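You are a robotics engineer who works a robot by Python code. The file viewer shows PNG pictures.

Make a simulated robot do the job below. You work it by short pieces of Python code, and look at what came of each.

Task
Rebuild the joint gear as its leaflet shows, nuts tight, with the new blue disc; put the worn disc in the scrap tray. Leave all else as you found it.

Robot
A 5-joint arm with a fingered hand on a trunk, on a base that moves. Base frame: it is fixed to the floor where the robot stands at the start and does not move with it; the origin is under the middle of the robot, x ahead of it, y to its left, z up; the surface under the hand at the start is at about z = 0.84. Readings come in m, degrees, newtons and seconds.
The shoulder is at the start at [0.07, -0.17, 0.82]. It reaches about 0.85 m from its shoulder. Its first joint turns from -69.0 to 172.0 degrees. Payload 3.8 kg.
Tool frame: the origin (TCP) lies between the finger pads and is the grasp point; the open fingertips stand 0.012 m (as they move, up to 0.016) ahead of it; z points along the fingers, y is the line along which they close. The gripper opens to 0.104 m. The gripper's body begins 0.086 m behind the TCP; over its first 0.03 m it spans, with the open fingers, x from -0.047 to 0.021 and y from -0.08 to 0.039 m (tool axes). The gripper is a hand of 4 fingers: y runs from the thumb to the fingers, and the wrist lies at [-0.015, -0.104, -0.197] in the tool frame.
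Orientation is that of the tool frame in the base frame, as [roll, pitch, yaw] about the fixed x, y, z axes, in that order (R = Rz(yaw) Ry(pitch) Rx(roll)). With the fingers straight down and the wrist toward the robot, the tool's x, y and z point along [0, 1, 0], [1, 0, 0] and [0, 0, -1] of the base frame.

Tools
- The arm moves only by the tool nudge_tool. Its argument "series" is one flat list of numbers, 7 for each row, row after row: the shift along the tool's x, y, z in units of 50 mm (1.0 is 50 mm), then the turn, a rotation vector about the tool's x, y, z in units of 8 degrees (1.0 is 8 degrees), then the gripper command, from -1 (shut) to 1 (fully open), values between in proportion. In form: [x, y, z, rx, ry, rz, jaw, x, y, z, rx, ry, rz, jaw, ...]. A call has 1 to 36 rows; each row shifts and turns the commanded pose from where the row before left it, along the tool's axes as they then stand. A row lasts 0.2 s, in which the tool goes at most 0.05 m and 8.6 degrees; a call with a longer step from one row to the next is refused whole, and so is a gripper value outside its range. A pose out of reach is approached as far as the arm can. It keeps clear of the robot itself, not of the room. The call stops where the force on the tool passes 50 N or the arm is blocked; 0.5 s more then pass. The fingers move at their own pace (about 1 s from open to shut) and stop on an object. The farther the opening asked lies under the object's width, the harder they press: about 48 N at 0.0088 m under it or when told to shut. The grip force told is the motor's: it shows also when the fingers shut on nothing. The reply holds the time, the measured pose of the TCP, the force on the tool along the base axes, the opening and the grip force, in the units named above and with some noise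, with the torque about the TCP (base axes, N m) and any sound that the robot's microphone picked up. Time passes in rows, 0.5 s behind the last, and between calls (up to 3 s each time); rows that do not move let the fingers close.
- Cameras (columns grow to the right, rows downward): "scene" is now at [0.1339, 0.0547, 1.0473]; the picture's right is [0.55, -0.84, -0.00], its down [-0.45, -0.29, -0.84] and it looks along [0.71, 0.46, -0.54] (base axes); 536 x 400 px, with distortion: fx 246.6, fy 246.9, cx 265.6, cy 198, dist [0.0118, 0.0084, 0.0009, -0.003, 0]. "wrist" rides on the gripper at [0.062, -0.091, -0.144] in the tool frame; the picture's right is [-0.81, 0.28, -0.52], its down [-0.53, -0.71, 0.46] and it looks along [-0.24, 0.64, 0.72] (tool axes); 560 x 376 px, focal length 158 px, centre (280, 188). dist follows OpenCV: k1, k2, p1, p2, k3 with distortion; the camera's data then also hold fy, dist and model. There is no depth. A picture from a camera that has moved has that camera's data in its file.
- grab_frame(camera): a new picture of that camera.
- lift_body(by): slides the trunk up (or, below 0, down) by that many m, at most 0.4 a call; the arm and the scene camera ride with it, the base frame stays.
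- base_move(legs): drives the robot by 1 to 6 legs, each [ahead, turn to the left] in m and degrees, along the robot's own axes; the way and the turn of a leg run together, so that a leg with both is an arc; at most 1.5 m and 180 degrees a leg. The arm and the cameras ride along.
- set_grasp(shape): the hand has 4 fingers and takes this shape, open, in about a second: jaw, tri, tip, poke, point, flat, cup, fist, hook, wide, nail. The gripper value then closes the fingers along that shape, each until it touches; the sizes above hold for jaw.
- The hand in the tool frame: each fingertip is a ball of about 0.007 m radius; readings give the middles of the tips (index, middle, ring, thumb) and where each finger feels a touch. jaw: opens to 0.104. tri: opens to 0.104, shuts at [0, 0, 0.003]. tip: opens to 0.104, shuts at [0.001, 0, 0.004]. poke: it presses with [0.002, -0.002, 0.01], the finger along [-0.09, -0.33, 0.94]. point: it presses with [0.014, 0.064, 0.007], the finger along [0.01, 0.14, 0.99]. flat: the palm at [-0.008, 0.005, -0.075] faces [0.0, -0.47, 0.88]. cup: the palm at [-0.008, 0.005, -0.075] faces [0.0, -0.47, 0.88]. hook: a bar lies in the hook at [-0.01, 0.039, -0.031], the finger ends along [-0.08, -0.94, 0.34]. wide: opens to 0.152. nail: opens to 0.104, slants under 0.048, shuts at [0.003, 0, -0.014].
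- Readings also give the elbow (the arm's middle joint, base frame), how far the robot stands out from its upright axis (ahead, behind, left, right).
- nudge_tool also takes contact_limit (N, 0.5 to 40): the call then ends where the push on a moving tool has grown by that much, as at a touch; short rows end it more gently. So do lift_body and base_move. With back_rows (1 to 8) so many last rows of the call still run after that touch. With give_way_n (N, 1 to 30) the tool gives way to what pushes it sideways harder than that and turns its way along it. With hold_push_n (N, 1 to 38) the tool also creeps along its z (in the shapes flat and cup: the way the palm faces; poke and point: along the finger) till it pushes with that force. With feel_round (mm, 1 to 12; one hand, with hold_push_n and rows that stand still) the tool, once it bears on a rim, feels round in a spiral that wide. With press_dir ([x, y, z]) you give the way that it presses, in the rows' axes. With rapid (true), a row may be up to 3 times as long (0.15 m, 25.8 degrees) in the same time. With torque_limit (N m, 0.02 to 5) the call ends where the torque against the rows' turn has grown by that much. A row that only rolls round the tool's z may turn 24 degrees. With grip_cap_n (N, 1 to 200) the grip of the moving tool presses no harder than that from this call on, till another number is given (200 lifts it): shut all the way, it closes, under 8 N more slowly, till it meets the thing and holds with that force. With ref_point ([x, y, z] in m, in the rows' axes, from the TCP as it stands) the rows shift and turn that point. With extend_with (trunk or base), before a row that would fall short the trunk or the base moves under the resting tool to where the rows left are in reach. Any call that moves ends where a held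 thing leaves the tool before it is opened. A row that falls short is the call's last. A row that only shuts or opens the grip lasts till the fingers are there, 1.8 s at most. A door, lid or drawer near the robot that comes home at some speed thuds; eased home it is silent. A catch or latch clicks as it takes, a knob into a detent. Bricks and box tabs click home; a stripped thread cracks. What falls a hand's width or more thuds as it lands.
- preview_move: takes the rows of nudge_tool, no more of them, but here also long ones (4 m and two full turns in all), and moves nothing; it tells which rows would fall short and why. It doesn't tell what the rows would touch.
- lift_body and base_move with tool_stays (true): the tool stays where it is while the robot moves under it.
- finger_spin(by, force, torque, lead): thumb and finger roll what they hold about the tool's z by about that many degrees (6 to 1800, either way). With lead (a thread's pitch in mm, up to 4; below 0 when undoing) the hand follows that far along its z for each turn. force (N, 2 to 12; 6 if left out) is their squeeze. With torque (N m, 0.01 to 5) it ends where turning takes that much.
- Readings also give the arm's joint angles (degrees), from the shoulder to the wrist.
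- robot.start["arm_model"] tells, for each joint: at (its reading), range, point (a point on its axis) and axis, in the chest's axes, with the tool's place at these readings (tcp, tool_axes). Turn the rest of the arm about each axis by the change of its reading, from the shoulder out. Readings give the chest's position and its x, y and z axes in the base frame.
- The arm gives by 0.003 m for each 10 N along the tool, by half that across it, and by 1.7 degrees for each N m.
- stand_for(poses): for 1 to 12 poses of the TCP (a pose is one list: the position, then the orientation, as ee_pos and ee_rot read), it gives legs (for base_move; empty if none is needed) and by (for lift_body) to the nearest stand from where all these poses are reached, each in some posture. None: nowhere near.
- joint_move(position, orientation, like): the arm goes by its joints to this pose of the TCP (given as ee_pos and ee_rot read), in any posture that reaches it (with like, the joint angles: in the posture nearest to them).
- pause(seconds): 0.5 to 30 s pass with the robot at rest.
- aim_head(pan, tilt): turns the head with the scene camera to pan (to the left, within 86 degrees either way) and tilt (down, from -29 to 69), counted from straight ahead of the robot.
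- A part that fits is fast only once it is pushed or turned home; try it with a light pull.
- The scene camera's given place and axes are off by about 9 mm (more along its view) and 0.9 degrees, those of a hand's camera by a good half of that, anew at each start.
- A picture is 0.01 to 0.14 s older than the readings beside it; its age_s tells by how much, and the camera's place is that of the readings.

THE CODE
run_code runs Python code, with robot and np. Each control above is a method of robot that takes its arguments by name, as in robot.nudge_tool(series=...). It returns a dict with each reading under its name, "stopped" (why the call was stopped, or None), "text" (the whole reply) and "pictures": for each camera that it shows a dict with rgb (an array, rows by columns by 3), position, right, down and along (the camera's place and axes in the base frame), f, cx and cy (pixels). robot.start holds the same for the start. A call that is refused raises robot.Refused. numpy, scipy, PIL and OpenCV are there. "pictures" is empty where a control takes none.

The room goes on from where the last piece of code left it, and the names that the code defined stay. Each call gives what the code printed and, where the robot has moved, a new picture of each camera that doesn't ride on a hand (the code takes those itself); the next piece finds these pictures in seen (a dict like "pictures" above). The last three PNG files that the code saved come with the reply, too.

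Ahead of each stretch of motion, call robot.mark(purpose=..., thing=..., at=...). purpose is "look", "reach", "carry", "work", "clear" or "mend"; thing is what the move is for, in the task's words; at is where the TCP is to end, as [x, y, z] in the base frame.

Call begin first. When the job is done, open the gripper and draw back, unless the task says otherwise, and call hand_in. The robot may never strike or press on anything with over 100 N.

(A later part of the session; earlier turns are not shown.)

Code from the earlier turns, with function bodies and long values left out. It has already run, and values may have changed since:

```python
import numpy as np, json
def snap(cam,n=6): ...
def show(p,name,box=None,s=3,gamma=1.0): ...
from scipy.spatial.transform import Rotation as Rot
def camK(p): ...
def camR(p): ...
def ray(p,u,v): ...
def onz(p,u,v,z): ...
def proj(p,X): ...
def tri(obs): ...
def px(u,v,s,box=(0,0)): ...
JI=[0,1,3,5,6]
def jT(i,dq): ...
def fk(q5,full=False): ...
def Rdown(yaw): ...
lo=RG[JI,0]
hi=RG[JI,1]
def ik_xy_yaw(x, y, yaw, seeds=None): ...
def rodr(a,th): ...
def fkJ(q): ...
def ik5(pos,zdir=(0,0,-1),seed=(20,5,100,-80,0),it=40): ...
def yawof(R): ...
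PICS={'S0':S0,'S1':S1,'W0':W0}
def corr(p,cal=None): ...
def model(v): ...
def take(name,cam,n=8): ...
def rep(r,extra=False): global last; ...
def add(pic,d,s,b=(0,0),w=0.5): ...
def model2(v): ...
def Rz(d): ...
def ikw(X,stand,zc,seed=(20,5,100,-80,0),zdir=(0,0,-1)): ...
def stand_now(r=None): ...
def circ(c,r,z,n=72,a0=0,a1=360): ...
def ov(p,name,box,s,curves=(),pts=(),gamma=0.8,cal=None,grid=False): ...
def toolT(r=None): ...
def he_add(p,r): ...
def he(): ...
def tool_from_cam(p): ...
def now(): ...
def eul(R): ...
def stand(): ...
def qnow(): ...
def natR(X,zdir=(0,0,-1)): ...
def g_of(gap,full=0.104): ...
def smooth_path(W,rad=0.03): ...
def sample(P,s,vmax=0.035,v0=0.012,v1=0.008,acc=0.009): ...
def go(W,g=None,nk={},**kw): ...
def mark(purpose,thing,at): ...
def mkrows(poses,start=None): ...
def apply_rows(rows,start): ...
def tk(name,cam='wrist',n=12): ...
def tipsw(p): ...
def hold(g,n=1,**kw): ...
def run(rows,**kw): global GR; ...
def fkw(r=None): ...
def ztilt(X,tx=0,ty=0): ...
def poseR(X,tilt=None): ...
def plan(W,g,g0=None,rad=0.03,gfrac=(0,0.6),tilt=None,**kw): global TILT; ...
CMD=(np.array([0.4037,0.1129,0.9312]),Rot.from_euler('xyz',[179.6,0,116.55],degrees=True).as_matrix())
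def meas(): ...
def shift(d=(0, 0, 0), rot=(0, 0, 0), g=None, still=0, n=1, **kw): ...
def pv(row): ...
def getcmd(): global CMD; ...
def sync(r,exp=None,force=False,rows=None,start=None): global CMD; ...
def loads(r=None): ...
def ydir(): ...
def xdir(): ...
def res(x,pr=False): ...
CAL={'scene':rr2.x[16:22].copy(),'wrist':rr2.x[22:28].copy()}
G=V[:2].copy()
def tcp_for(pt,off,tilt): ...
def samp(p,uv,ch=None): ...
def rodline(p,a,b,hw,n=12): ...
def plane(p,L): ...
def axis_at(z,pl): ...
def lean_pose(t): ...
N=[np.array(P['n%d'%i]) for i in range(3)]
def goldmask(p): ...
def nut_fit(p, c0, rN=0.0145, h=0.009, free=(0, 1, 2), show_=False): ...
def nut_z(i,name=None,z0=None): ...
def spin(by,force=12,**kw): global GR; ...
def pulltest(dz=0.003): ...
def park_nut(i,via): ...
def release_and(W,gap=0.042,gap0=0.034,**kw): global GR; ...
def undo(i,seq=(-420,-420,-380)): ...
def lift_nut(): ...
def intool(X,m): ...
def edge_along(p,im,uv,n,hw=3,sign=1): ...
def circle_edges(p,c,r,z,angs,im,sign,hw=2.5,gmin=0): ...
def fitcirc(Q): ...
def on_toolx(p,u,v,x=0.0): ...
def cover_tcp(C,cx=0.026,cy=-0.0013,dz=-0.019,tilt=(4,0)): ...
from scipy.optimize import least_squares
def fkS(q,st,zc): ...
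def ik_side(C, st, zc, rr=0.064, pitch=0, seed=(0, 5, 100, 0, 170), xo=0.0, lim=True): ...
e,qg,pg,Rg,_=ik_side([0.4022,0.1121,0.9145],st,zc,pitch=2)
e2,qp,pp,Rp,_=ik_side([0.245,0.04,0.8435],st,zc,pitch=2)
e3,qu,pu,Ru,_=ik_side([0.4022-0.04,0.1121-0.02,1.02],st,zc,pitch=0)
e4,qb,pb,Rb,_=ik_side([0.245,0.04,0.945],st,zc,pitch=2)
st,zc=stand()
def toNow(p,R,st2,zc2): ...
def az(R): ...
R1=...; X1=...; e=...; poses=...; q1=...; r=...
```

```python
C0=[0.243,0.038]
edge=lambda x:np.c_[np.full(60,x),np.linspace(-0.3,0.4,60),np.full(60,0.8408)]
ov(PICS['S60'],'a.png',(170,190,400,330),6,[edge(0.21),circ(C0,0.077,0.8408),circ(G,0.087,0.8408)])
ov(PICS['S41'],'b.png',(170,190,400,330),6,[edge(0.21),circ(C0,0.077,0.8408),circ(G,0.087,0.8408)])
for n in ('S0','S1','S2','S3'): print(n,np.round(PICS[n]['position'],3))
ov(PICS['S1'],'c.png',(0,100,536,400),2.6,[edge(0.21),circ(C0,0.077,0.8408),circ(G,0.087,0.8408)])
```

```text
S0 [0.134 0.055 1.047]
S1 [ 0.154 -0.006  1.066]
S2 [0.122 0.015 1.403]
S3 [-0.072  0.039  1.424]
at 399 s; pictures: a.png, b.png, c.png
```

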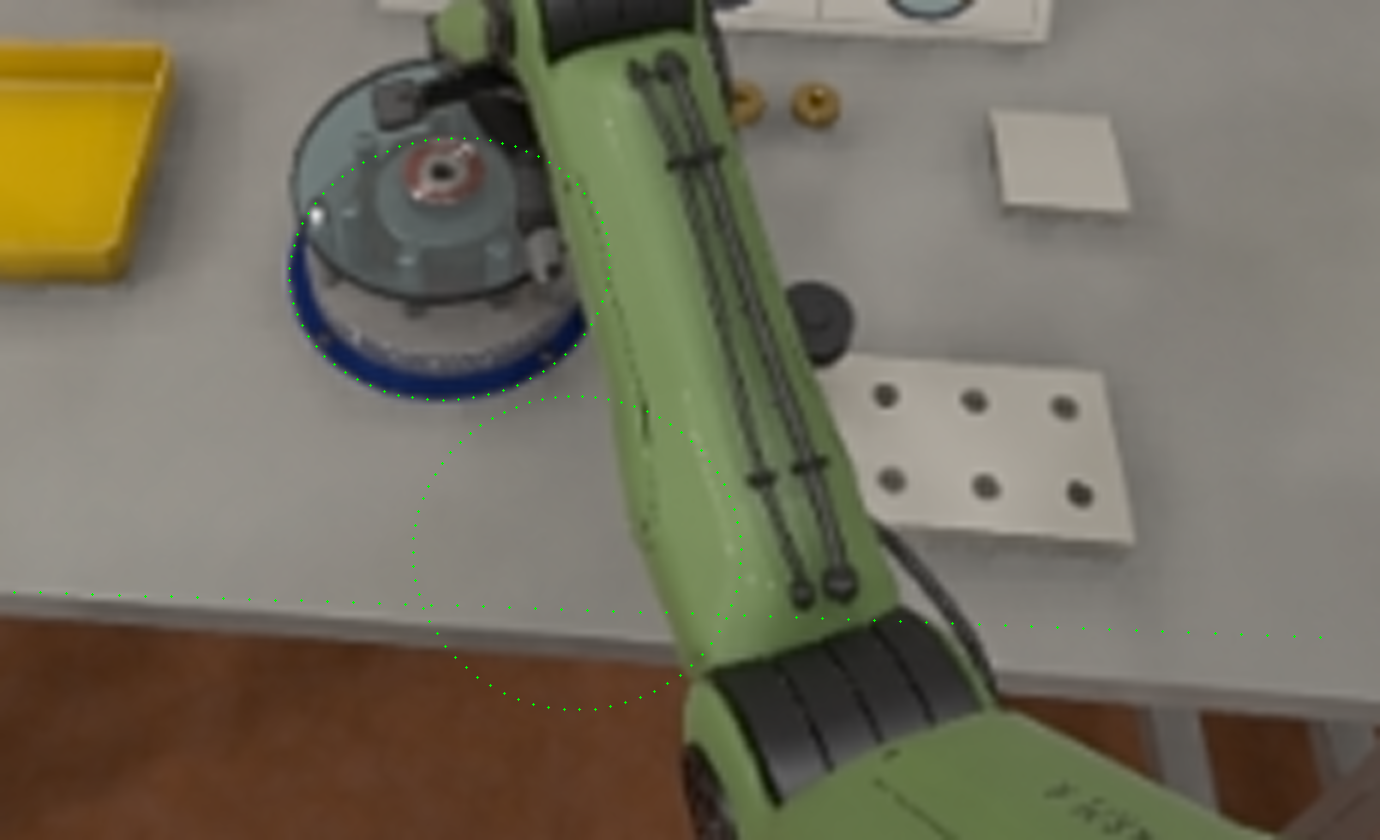

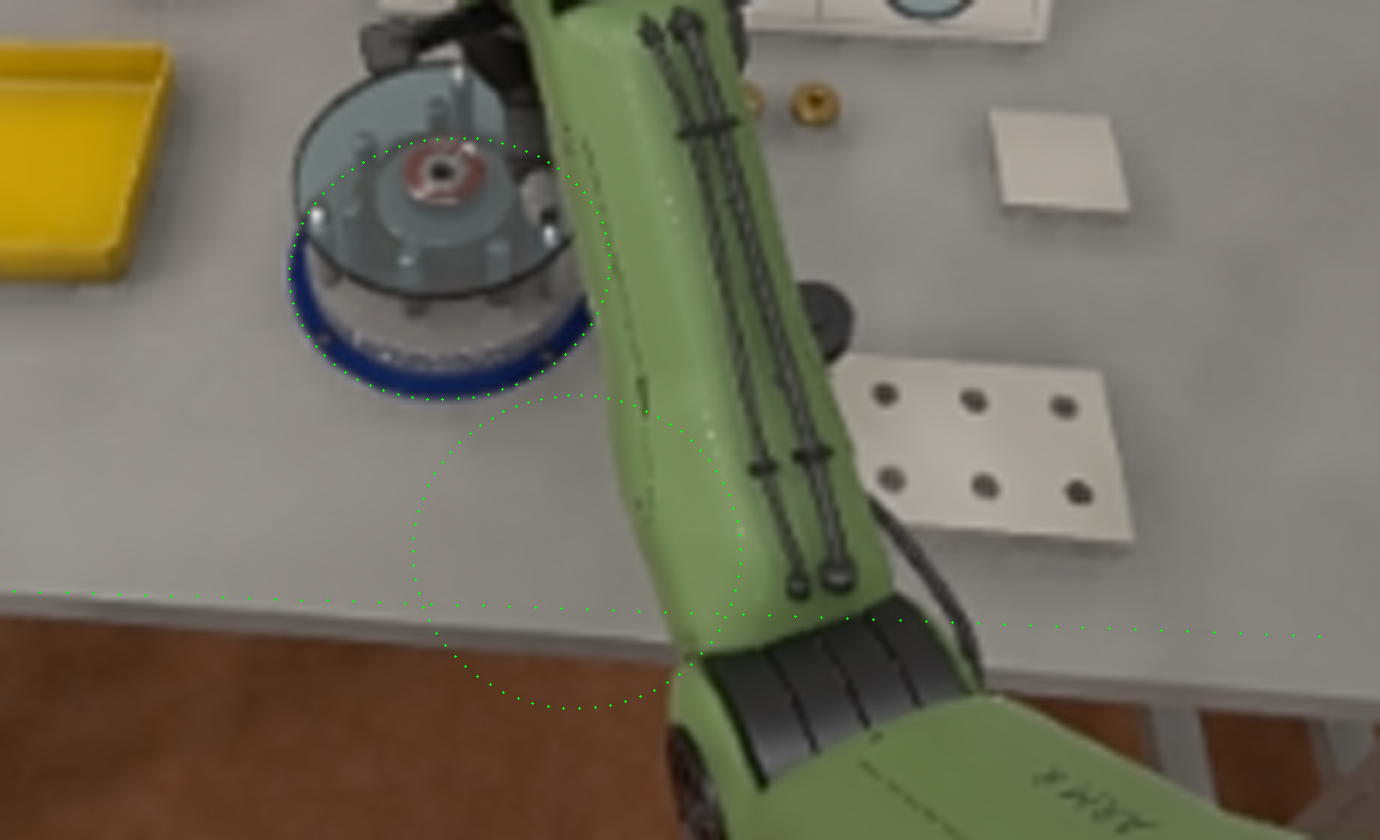

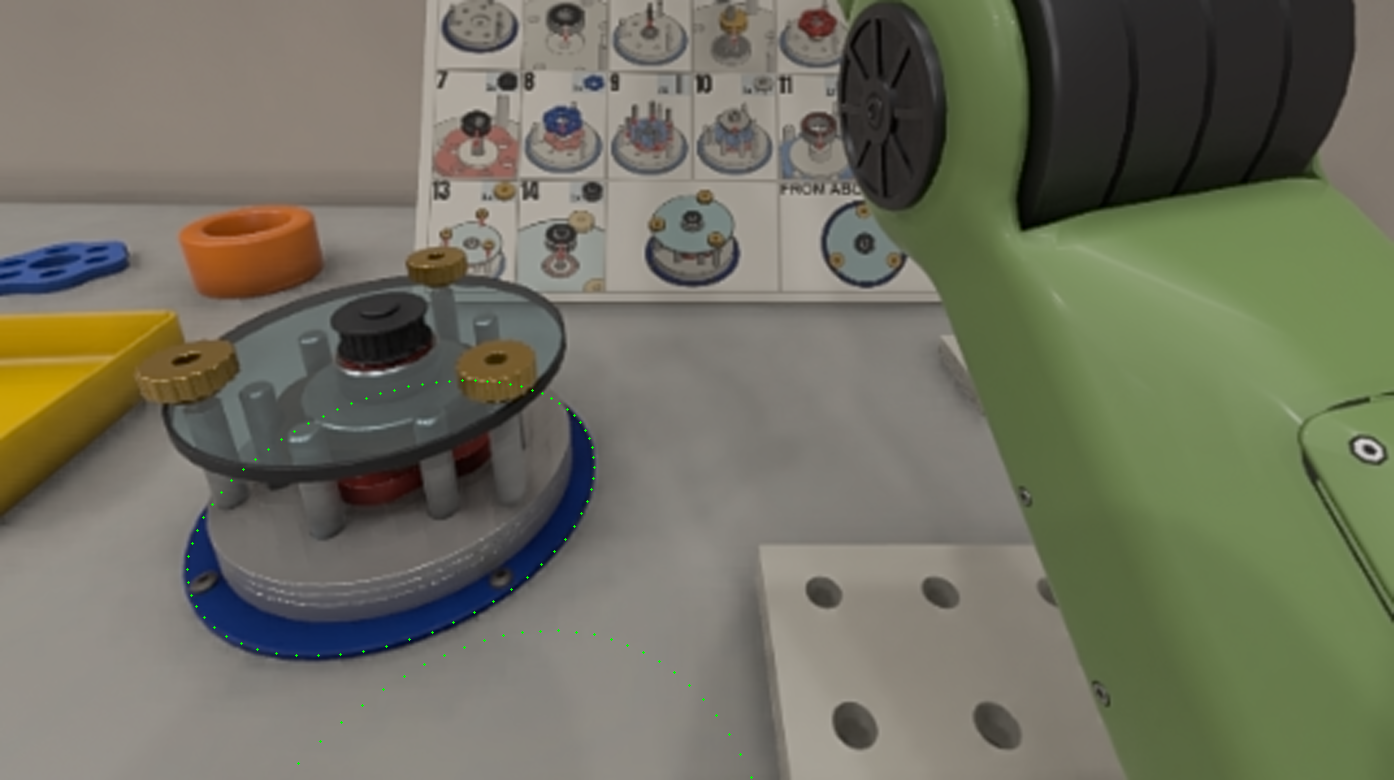

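```python
p=PICS['S41'];c=corr(p);g=p['rgb'].mean(2)
pts=[]
for u in list(range(150,278,6))+list(range(345,420,6)):
    v0=int(round(289+ (u-170)*0.071))
    col=g[v0-5:v0+4,u-1:u+2].mean(1);d=-np.diff(col);k=int(np.argmax(d[:7]))
    w=np.clip(d[max(k-2,0):k+3],0,None);v=v0-5+0.5+ (np.arange(max(k-2,0),max(k-2,0)+len(w))*w).sum()/w.sum()
    pts.append(onz(c,u,v,0.8408))
pts=np.array(pts);print(np.round(pts[::3],4))
EDG=np.polyfit(pts[:,1],pts[:,0],1);print(EDG,np.degrees(np.arctan(EDG[0])),np.std(pts[:,0]-np.polyval(EDG,pts[:,1])))
c1=corr(PICS['S1'])
for uv in ((760/2.6,545/2.6+100),(788/2.6,778/2.6+100)): print(onz(c1,*uv,0.8575))
```

```text
[[ 0.2115  0.3535  0.8408]
 [ 0.2093  0.3038  0.8408]
 [ 0.2072  0.2542  0.8408]
 [ 0.2056  0.2049  0.8408]
 [ 0.2035  0.1556  0.8408]
 [ 0.2007  0.1063  0.8408]
 [ 0.199   0.0574  0.8408]
 [ 0.1969  0.0087  0.8408]
 [ 0.1874 -0.2071  0.8408]
 [ 0.1856 -0.2542  0.8408]
 [ 0.1836 -0.3008  0.8408]
 [ 0.1812 -0.3469  0.8408]]
[0.0432 0.1965] 2.4713090151423067 0.00022280591009613308
[ 0.3397 -0.0482  0.8575]
[ 0.2581 -0.0434  0.8575]
at 399 s; pictures: none, as the robot has not moved
```

```python
mark('mend','cover: let go of the slipping grip',[0.40,0.09,1.02])
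p0,R0=CMD
rows=mkrows([(p0+[0,0,-0.002],R0,1.0),(p0+[0,0,-0.004],R0,1.0),(p0+[0,0,-0.004],R0,1.0)])
CM=CMD;CMD=(p0+[0,0,-0.004],R0);GR=1.0
rows+=plan([CMD[0]+[0,0,0.05],[0.405,0.085,1.01]],1.0,tilt=(0,0),v0=0.006,vmax=0.03)
CMD=CM
r=run(rows,grip_cap_n=40)
r=rep(robot.set_grasp(shape='tri'));GR=1.0
mark('reach','cover (stand for a side pinch of its rim)',[0.31,0.21,1.01])
r=rep(robot.base_move(legs=[[-0.07,14.3]]),True);sync(r)
ps=tk('S61','scene');show(ps,'a.png',None,2.5,0.8)
```

```text
t 400.9 pos [0.4047, 0.0852, 1.0103] rot [-180.0, -0.1, 111.2] F [0.1, 0.0, 0.8] M [-0.02, -0.01, 0.03] gap 0.1517 grip 0.0 stopped: None
    joint angles: [32.6, -1.0, 0.0, 103.5, 0.0, -99.2, -1.2]
    joints allow a turn about the tool's z of: [0.0, 0.0]
    chest position: [-0.2088, 0.0198, 1.2934]
    meas [0.4048 0.0848 1.0099] [-179.98   -0.12  111.21] | cmd [0.405 0.085 1.01 ] [-180.     -0.    111.39] kept 
    tips [[0.0067, 0.0825, -0.0141], [-0.0109, 0.0831, -0.0127], [-0.0269, 0.0843, -0.0173], [0.0002, -0.0836, -0.0154]]
t 401.8 pos [0.4047, 0.0854, 1.0103] rot [-179.8, 0.0, 111.3] F [-0.8, -0.4, -0.6] M [-0.04, -0.01, -0.05] gap 0.0964 grip 0.0 stopped: None
    joint angles: [32.6, -1.0, 0.0, 103.5, 0.0, -99.2, -1.2]
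    chest position: [-0.2088, 0.0198, 1.2934]
t 403.5 pos [0.3069, 0.2018, 1.0097] rot [-179.9, -0.1, 125.5] F [0.3, -0.1, -0.4] M [0.05, 0.0, -0.02] gap 0.095 grip 0.1 stopped: None
    clock: 403.5
    ee_pos: [0.3069, 0.2018, 1.0097]
    ee_rot: [-179.9, -0.1, 125.5]
    wrist_force: [0.3, -0.1, -0.4]
    moment: [0.05, 0.0, -0.02]
    finger_gap: 0.095
    grasp_force: 0.1
    shape: tri
    fingertips: [[0.0089, 0.0596, 0.0038], [-0.0096, 0.0591, 0.0036], [-0.025, -0.0061, -0.055], [0.0003, -0.059, 0.0013]]
    joint angles: [32.6, -1.0, 0.0, 103.4, 0.0, -99.2, -1.2]
    elbow: [0.0518, 0.0079, 1.0209]
    trunk travel left (down, up): [-0.746, 0.194]
    robot x, y, heading: [-0.278, -0.0093, 33.8]
    stands out: [0.676, 0.272, 0.309, 0.309]
    chest position: [-0.272, -0.0121, 1.2938]
    chest axes: [[0.8296, 0.5583, 0.0006], [-0.5583, 0.8296, -0.0001], [-0.0005, -0.0003, 1.0]]
    head pan, tilt: [-18.0, 45.1]
    meas [0.3076 0.2021 1.0096] [-179.86   -0.13  125.45] | cmd [0.3073 0.2017 1.01  ] [-179.89   -0.09  125.44] read 
    tips [[0.0089, 0.0596, 0.0038], [-0.0096, 0.0591, 0.0036], [-0.025, -0.0061, -0.055], [0.0003, -0.059, 0.0013]]
at 406 s; pictures: scene, a.png
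```

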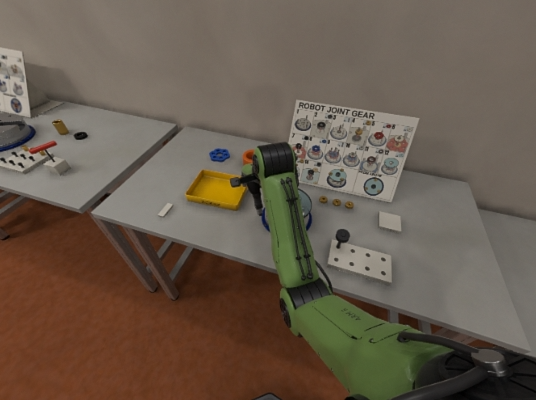

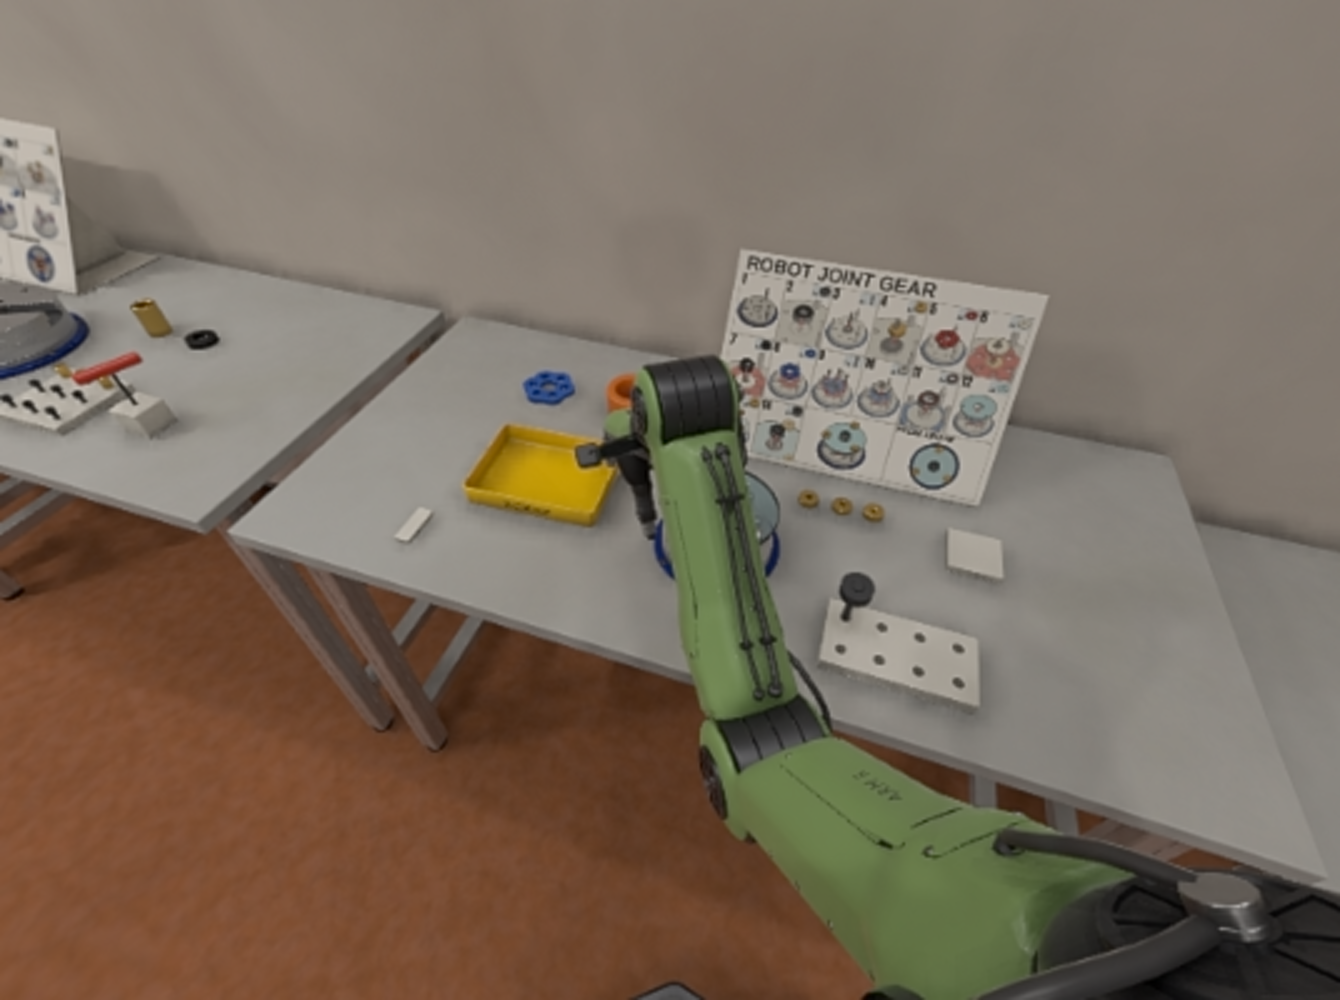

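```python
RR=0.071
def side(C,pitch=0,rr=None,xo=0.0):
    st,zc=stand();e,q,p,R,_=ik_side(C,st,zc,rr=RR if rr is None else rr,pitch=pitch,seed=(0,10,105,-45,-165),xo=xo)
    if e>2e-4: raise Exception('side unreachable %s %s %s'%(C,e,q))
    return p,R,q
def ik3(X,q4,q5,seed):
    st,zc=stand()
    s=least_squares(lambda a:fkS(np.r_[a,q4,q5],st,zc)[0]-X,seed[:3],xtol=1e-12,ftol=1e-12)
    q=np.r_[s.x,q4,q5];return q,fkS(q,st,zc)[1]
def qcmd():
    st,zc=stand()
    def res(q):
        p,R,_=fkS(q,st,zc);return np.r_[p-CMD[0],0.1*Rot.from_matrix(R@CMD[1].T).as_rotvec()]
    return least_squares(res,qnow()).x
def plan_roll(W,qe,n,g,t0=0.0,t1=0.9,rad=0.04,gfrac=(0,0.7)):
    Pp,s=smooth_path([CMD[0]]+list(W),rad);q0=qcmd();q=q0;poses=[];Q=[]
    for i in range(n):
        t=(i+1)/n;u=0.5*t+0.5*(3*t*t-2*t**3)
        X=np.array([np.interp(u*s[-1],s,Pp[:,k]) for k in range(3)])
        a=np.clip((t-t0)/(t1-t0),0,1);a=0.8*a+0.2*(3*a*a-2*a**3)
        q,R=ik3(X,q0[3]+(qe[3]-q0[3])*a,q0[4]+(qe[4]-q0[4])*a,q);Q.append(q)
        poses.append((X,R,GR+(g-GR)*np.clip((t-gfrac[0])/(gfrac[1]-gfrac[0]),0,1)))
    return poses,np.array(Q)
CG=np.array([0.4022,0.1121,0.9145])
pw=tk('W61');ov(pw,'a.png',(100,40,460,340),3.5,[circ(G,0.077,0.917),circ(G,0.087,0.8408)])
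p1,R1,q1=side(CG,0,rr=RR+0.032);print(p1,q1,az(R1))
poses,Q=plan_roll([[0.295,0.10,0.995],p1],q1,26,g_of(0.030),t1=0.95)
poses[-1]=(p1,R1,poses[-1][2])
rows=mkrows(poses);A=np.array(rows).reshape(-1,7)
print(np.round(np.linalg.norm(A[:,3:6],axis=1)*8,1));print(np.round(Q[::3],1))
for X,R,g in poses[::2]:
    pts=np.array([X+R@np.array(t) for t in ([0.009,0.03,0.012],[-0.01,0.03,0.012],[0,-0.03,0.012],[-0.047,0.04,-0.05],[0.08,-0.09,-0.144])])
    print(np.round(X,3),'min r',np.round(np.linalg.norm(pts[:,:2]-G[:2],axis=1).min(),3),'min z',np.round(pts[:,2].min(),3))
print(robot.preview_move(series=rows)['text'])
```

```text
[0.31   0.0662 0.9145] [  -7.7418   11.9212  115.9102  -55.9424 -165.1449] 26.492000466371543
[5.7 6.  6.3 6.5 6.7 6.9 7.1 7.2 7.4 7.5 7.6 7.8 7.9 7.9 8.  7.9 7.8 7.7 7.6 7.5 7.3 7.1 6.8 6.5 4.4 0.5]
[[  31.2   -1.1  105.2  -97.7   -6.7]
 [  26.1   -1.1  111.3  -92.9  -24.8]
 [  20.    -0.9  117.3  -87.6  -44.8]
 [  13.3   -0.   122.5  -82.   -66.1]
 [   6.7    1.7  125.3  -76.3  -87.9]
 [   1.     4.1  124.9  -70.6 -109.6]
 [  -3.     6.6  122.1  -65.1 -130.4]
 [  -5.9    9.3  119.   -60.  -149.7]
 [  -7.8   11.8  116.4  -55.9 -165.1]]
[0.307 0.198 1.009] min r 0.085 min z 0.997
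[0.306 0.188 1.008] min r 0.091 min z 0.994
[0.304 0.175 1.006] min r 0.099 min z 0.992
[0.302 0.161 1.004] min r 0.104 min z 0.991
[0.3   0.145 1.002] min r 0.099 min z 0.986
[0.299 0.128 0.998] min r 0.096 min z 0.979
[0.298 0.112 0.991] min r 0.094 min z 0.968
[0.298 0.099 0.98 ] min r 0.093 min z 0.954
[0.3   0.089 0.967] min r 0.093 min z 0.937
[0.303 0.082 0.952] min r 0.092 min z 0.921
[0.305 0.076 0.939] min r 0.091 min z 0.907
[0.308 0.072 0.927] min r 0.091 min z 0.895
[0.309 0.068 0.918] min r 0.091 min z 0.878
every row is in reach
fingertips at the last pose, as now bent (base frame): [[0.317, 0.06, 0.855], [0.31, 0.076, 0.854], [0.25, 0.064, 0.921], [0.311, 0.067, 0.973]]
at 410 s; pictures: scene, a.png
```

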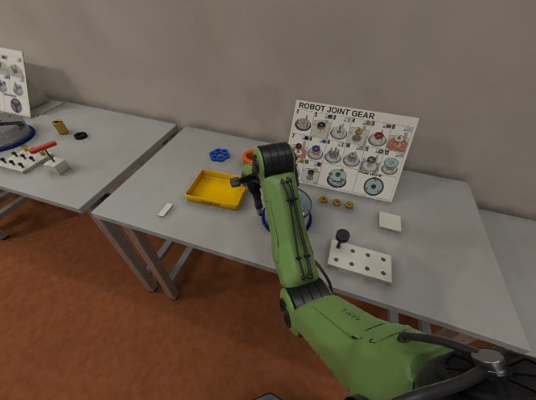

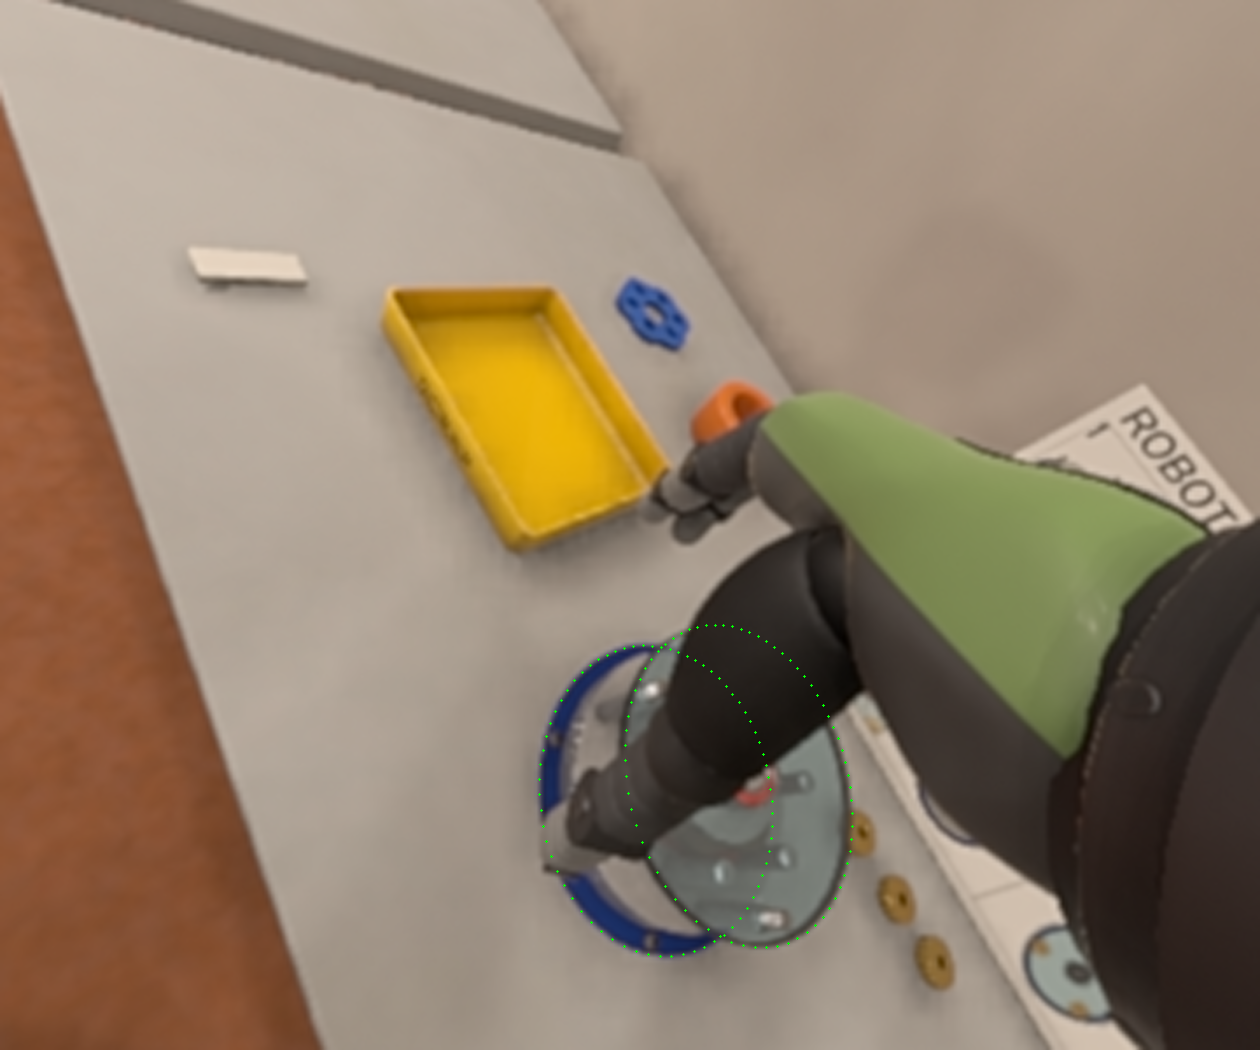

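```python
mark('reach','cover (side pinch of its rim)',side(CG)[0])
r=run(rows)
pw=tk('W62');ps=tk('S62','scene')
ov(pw,'a.png',(120,40,480,340),3.5,[circ(G,0.077,0.917),circ(G,0.087,0.8408)],tipsw(pw))
ov(ps,'b.png',(230,150,410,300),7,[circ(G,0.077,0.917)],tipsw(pw))
```

```text
t 415.4 pos [0.3103, 0.0671, 0.9155] rot [-89.8, 0.0, -63.5] F [-0.1, -0.9, -0.3] M [-0.02, 0.0, 0.01] gap 0.0323 grip 0.0 stopped: None
    joint angles: [-7.9, 12.0, 0.0, 115.9, 0.0, -55.6, -165.1]
    joints allow a turn about the tool's z of: [0.0, 0.0]
    chest position: [-0.2713, -0.0116, 1.2942]
    meas [0.3105 0.0664 0.9145] [-89.83   0.01 -63.46] | cmd [0.31   0.0662 0.9145] [-90.     0.   -63.51] kept 
    tips [[0.01, 0.0221, 0.0045], [-0.0096, 0.0222, 0.0033], [-0.0244, -0.0076, -0.0561], [0.0003, -0.0232, 0.0022]]
at 415 s; pictures: scene, a.png, b.png
```

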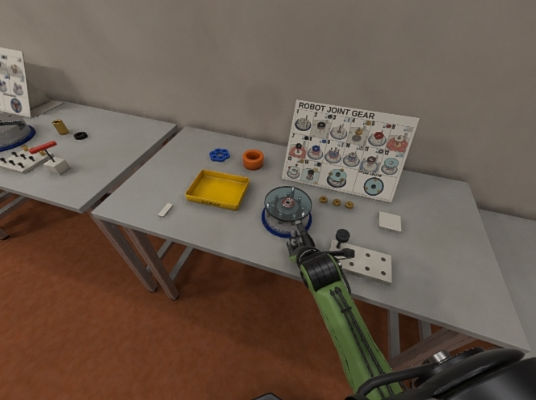

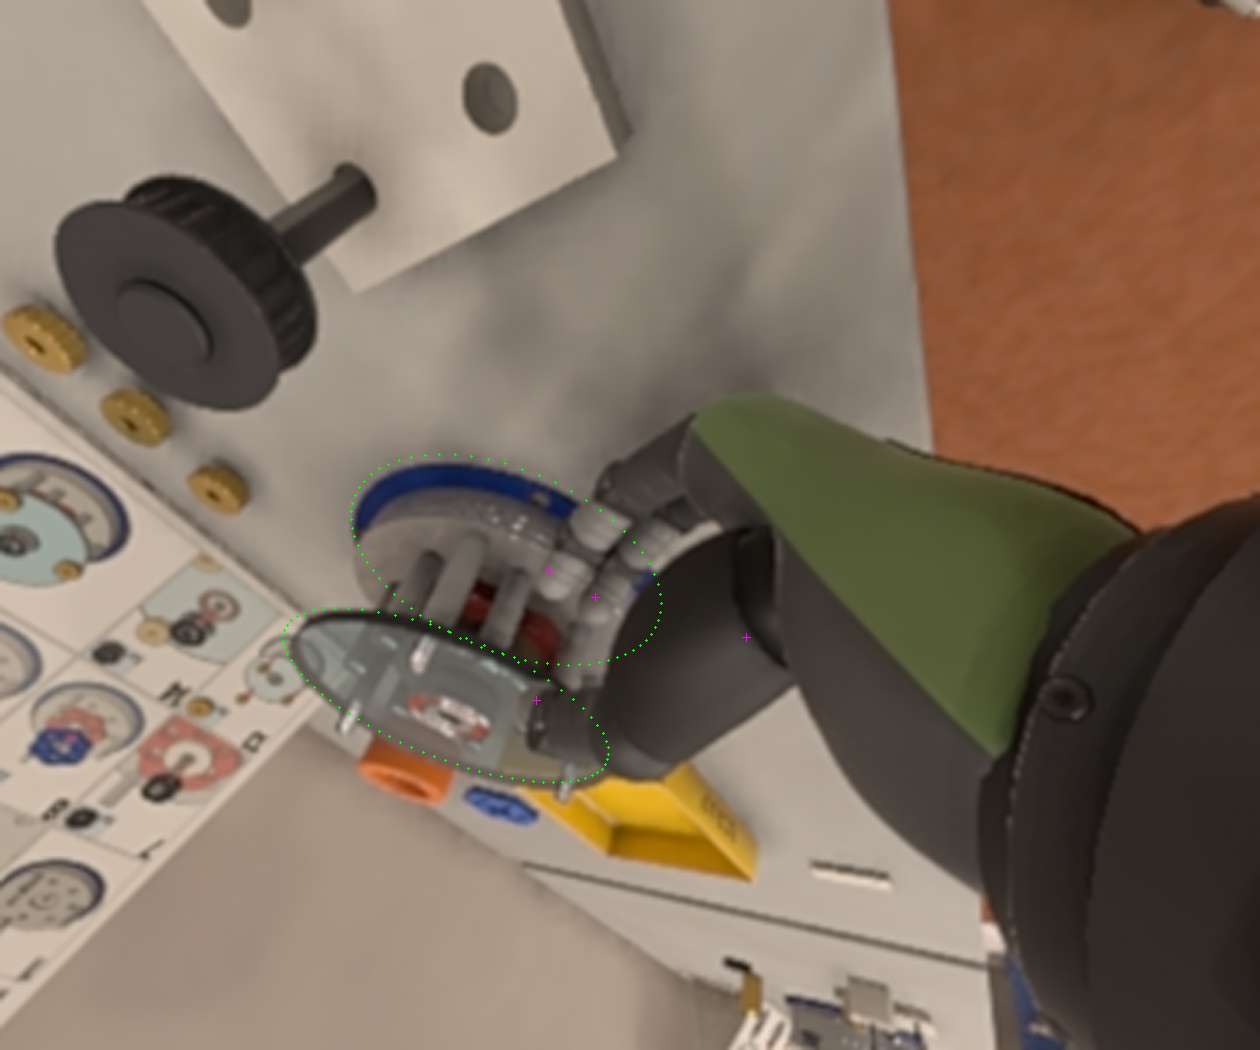

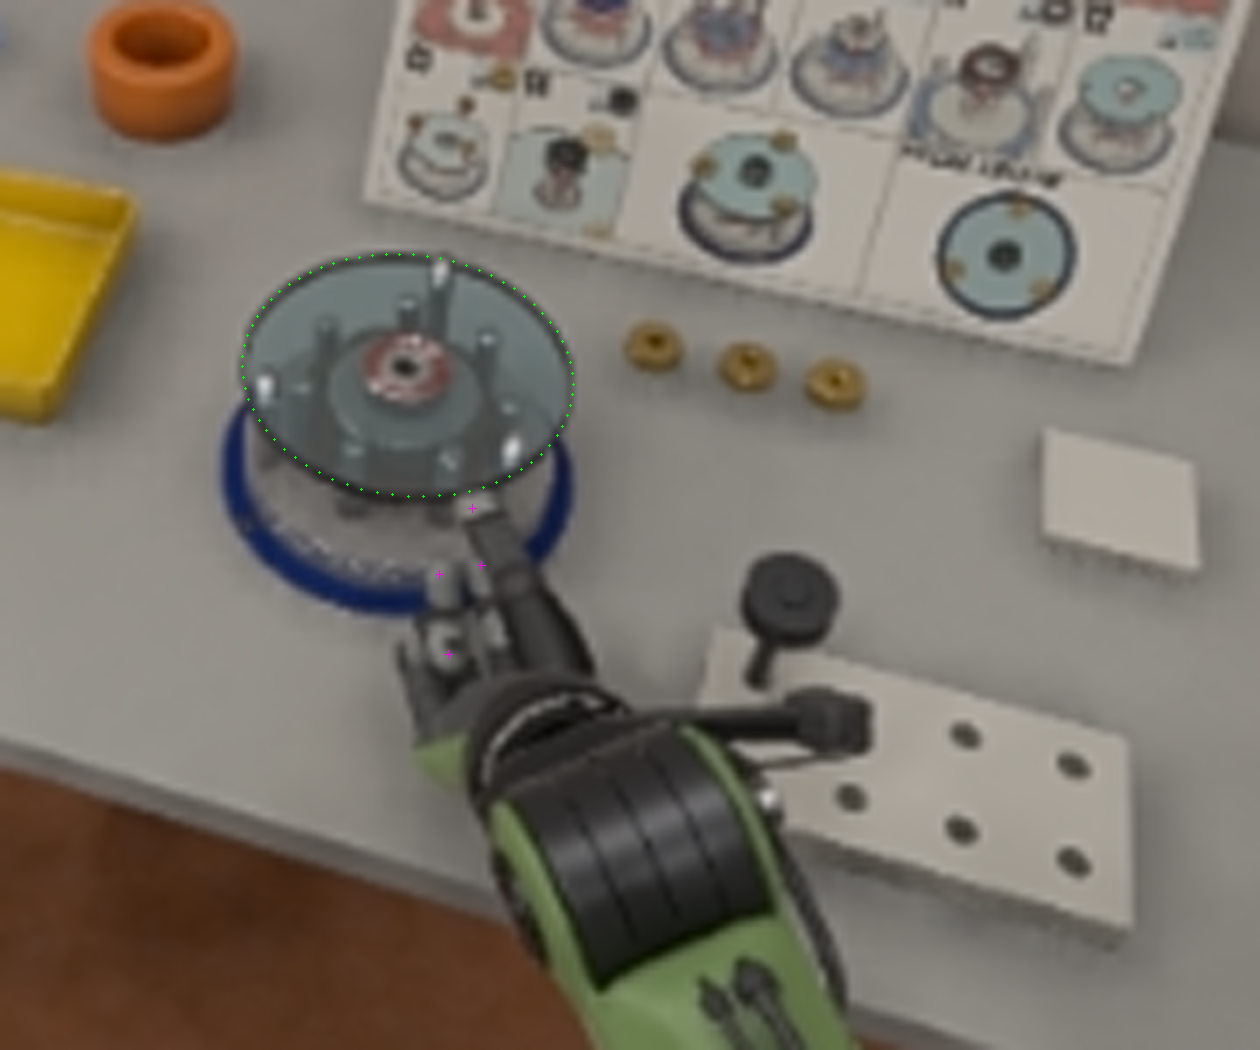

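```python
print(CAL)
pw=PICS['W62']
ov(pw,'a.png',(195,160,315,280),10,[circ(G,0.077,0.917,120),circ(G,0.087,0.8408,120)],[[*n[:2],0.9285] for n in N]+[[*G[:2],0.919]],gamma=0.7)
show(pw,'b.png',(130,60,250,165),10,0.5)
```

```text
{'scene': array([ 0.0006,  0.0016, -0.0071,  0.0153, -0.0099,  0.0109]), 'wrist': array([-0.0006, -0.0037, -0.0026, -0.0015, -0.0062,  0.0014])}
at 415 s; pictures: a.png, b.png
```

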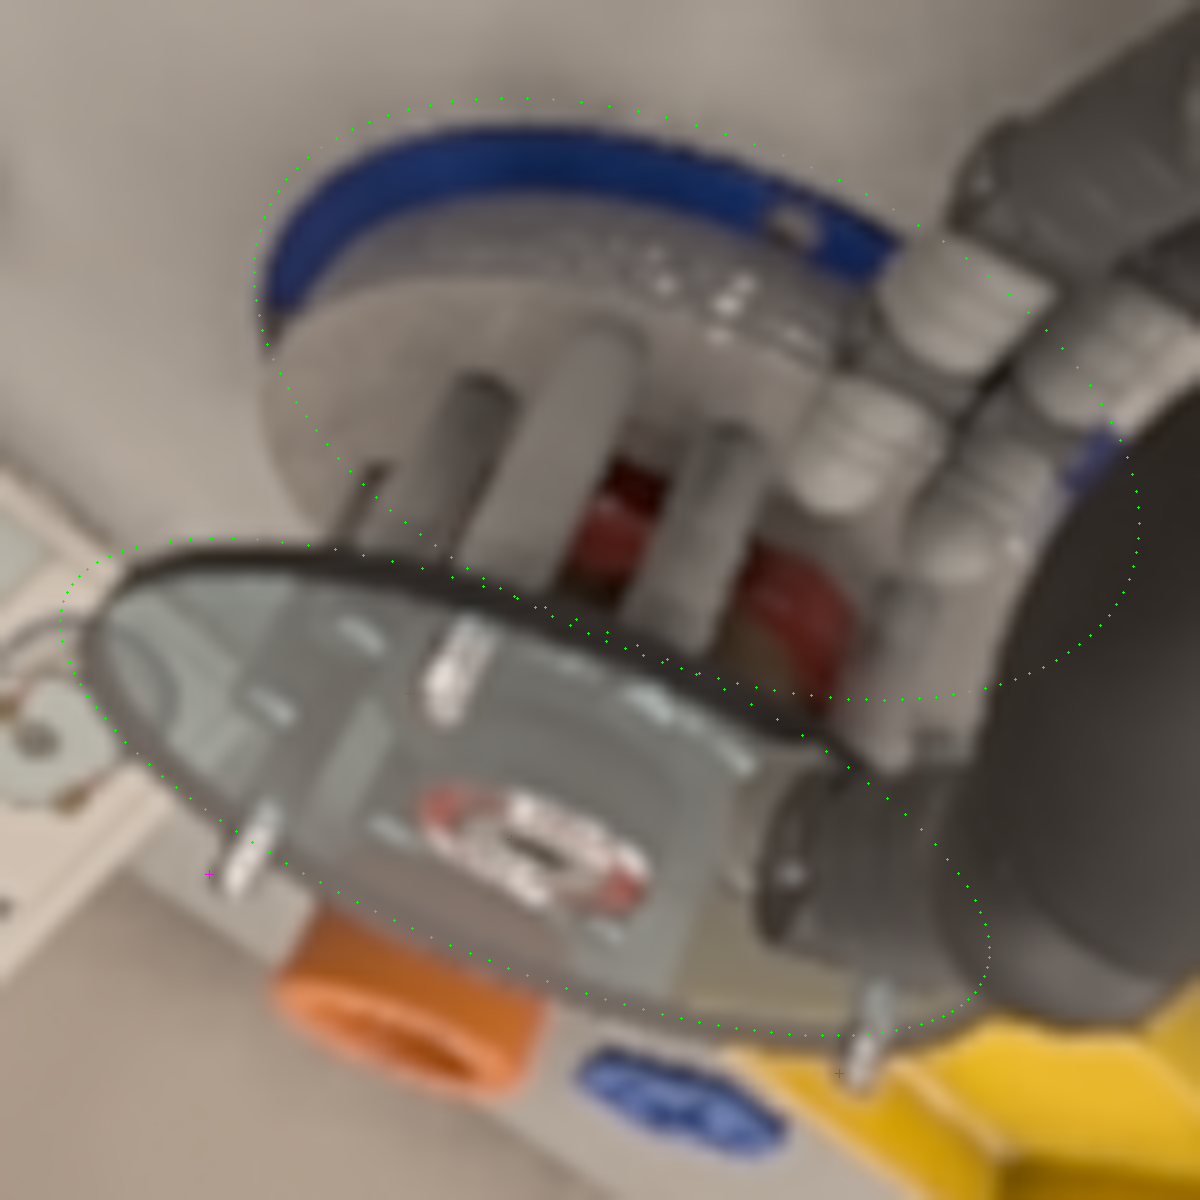

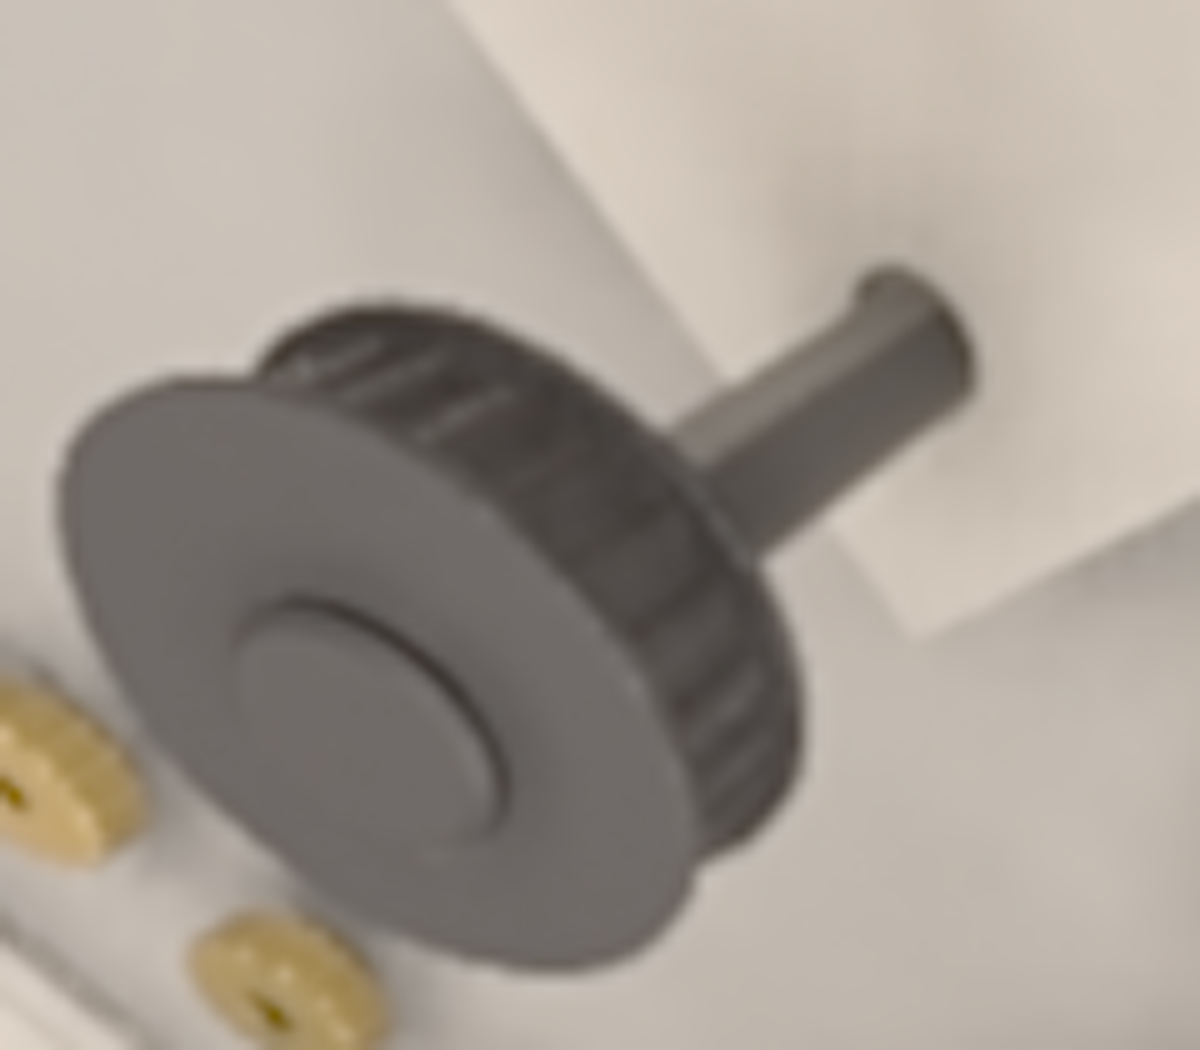

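```python
CG=np.array([0.4014,0.1137,0.9145])
poses=[]
for d,gap in ((0.024,0.028),(0.016,0.026),(0.009,0.023),(0.004,0.020),(0.0,0.018)):
    p,R,q=side(CG,0,rr=RR+d);poses.append((p,R,g_of(gap)))
r=run(mkrows(poses),contact_limit=3)
pw=tk('W63')
ov(pw,'a.png',(185,150,335,290),8,[],tipsw(pw),gamma=0.7)
```

```text
t 417.2 pos [0.3377, 0.083, 0.9159] rot [-89.8, -0.1, -63.7] F [-1.0, -0.2, -0.4] M [0.03, 0.04, -0.03] gap 0.0172 grip 0.1 stopped: None
    joint angles: [-2.4, 11.0, 0.0, 110.6, 0.0, -55.7, -166.4]
    joints allow a turn about the tool's z of: [0.0, 0.0]
    chest position: [-0.2714, -0.0116, 1.2942]
    meas [0.3381 0.0821 0.9152] [-89.78  -0.12 -63.78] | cmd [0.3376 0.0825 0.9145] [-90.     0.   -63.93] kept 
    tips [[0.0086, 0.016, 0.004], [-0.0092, 0.0164, 0.0041], [-0.0247, -0.0075, -0.0556], [0.0, -0.0172, 0.0025]]
at 417 s; pictures: scene, a.png
```

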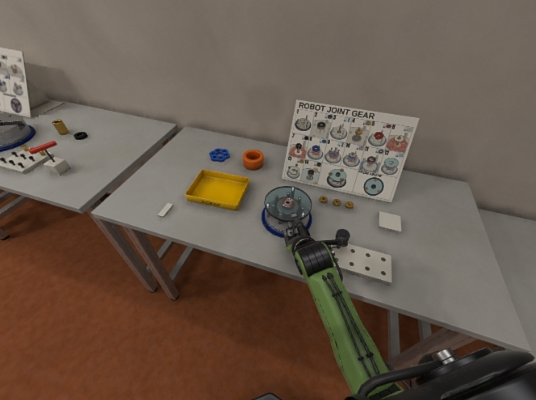

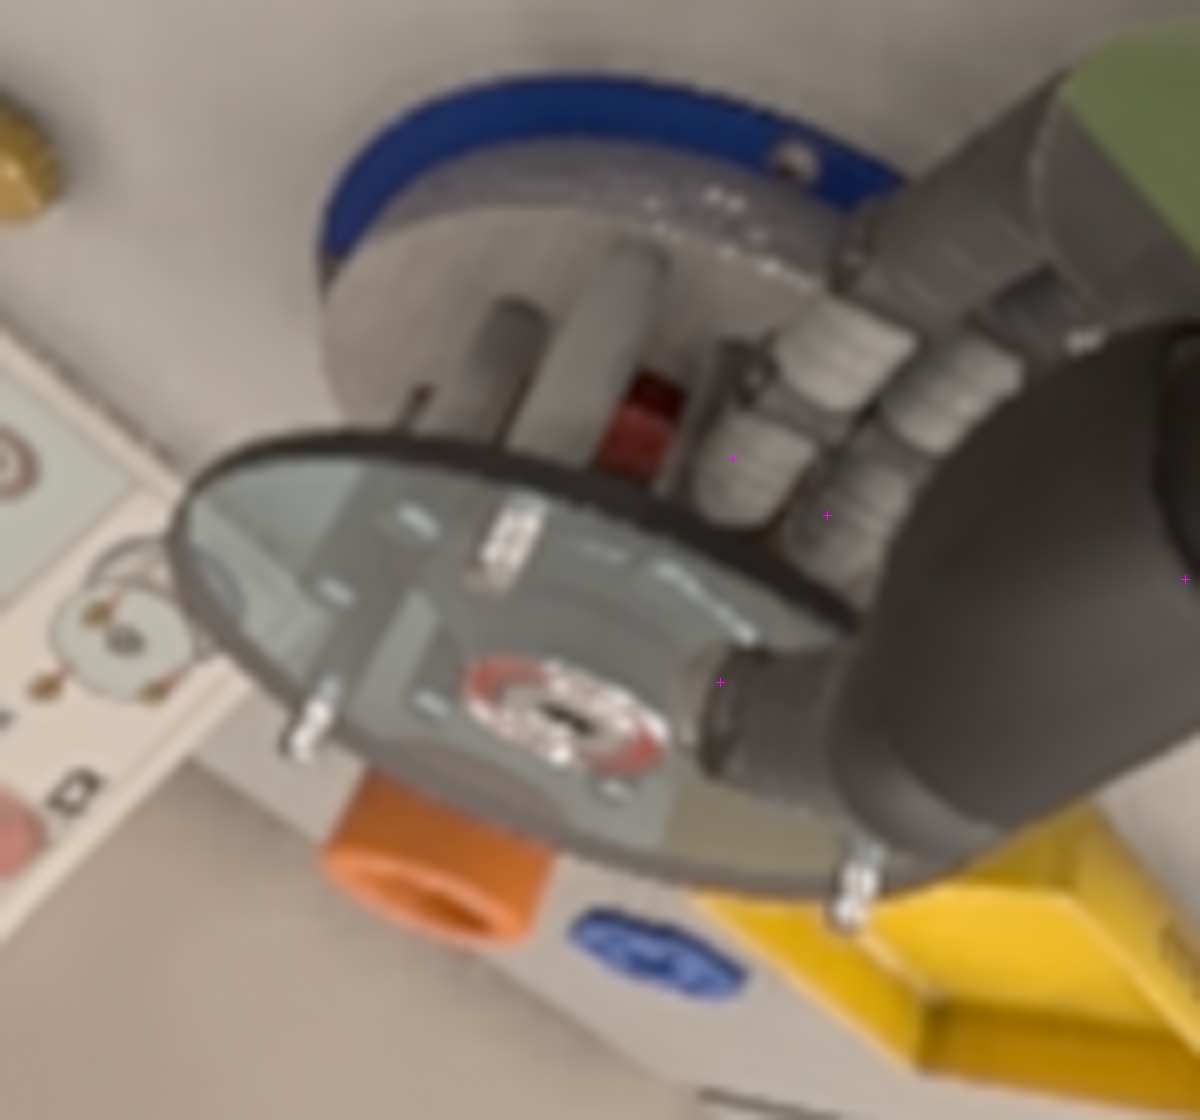

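```python
r=hold(-1,3,grip_cap_n=40);loads()
pw=tk('W64')
ov(pw,'a.png',(185,150,335,290),8,[],tipsw(pw),gamma=0.7)
```

```text
t 418.7 pos [0.3391, 0.0824, 0.9157] rot [-89.7, -0.2, -63.9] F [1.8, -1.6, 0.6] M [-0.05, 0.03, -0.02] gap 0.0 grip 39.8 stopped: None
    mean force: [0.19, -0.28, 0.06]
    touch: [[0.0076, 0.0029, 0.004], [-0.0094, 0.0027, 0.0037], -, [0.0, -0.0029, 0.0016]]
    joint angles: [-2.2, 11.0, 0.0, 110.6, 0.0, -55.9, -166.4]
    joints allow a turn about the tool's z of: [0.0, 0.0]
    chest position: [-0.2713, -0.0118, 1.2942]
    meas [0.339  0.082  0.9155] [-89.75  -0.18 -63.89] | cmd [0.3376 0.0825 0.9145] [-90.     0.   -63.93] kept 
    tips [[0.0081, 0.0077, 0.0037], [-0.0087, 0.0067, 0.0033], [-0.0245, -0.0064, -0.061], [-0.0001, -0.0079, 0.0024]]
    tool F [ 0.34 -0.06  0.05] tool M [-0.049  0.02  -0.032]
at 419 s; pictures: scene, a.png
```

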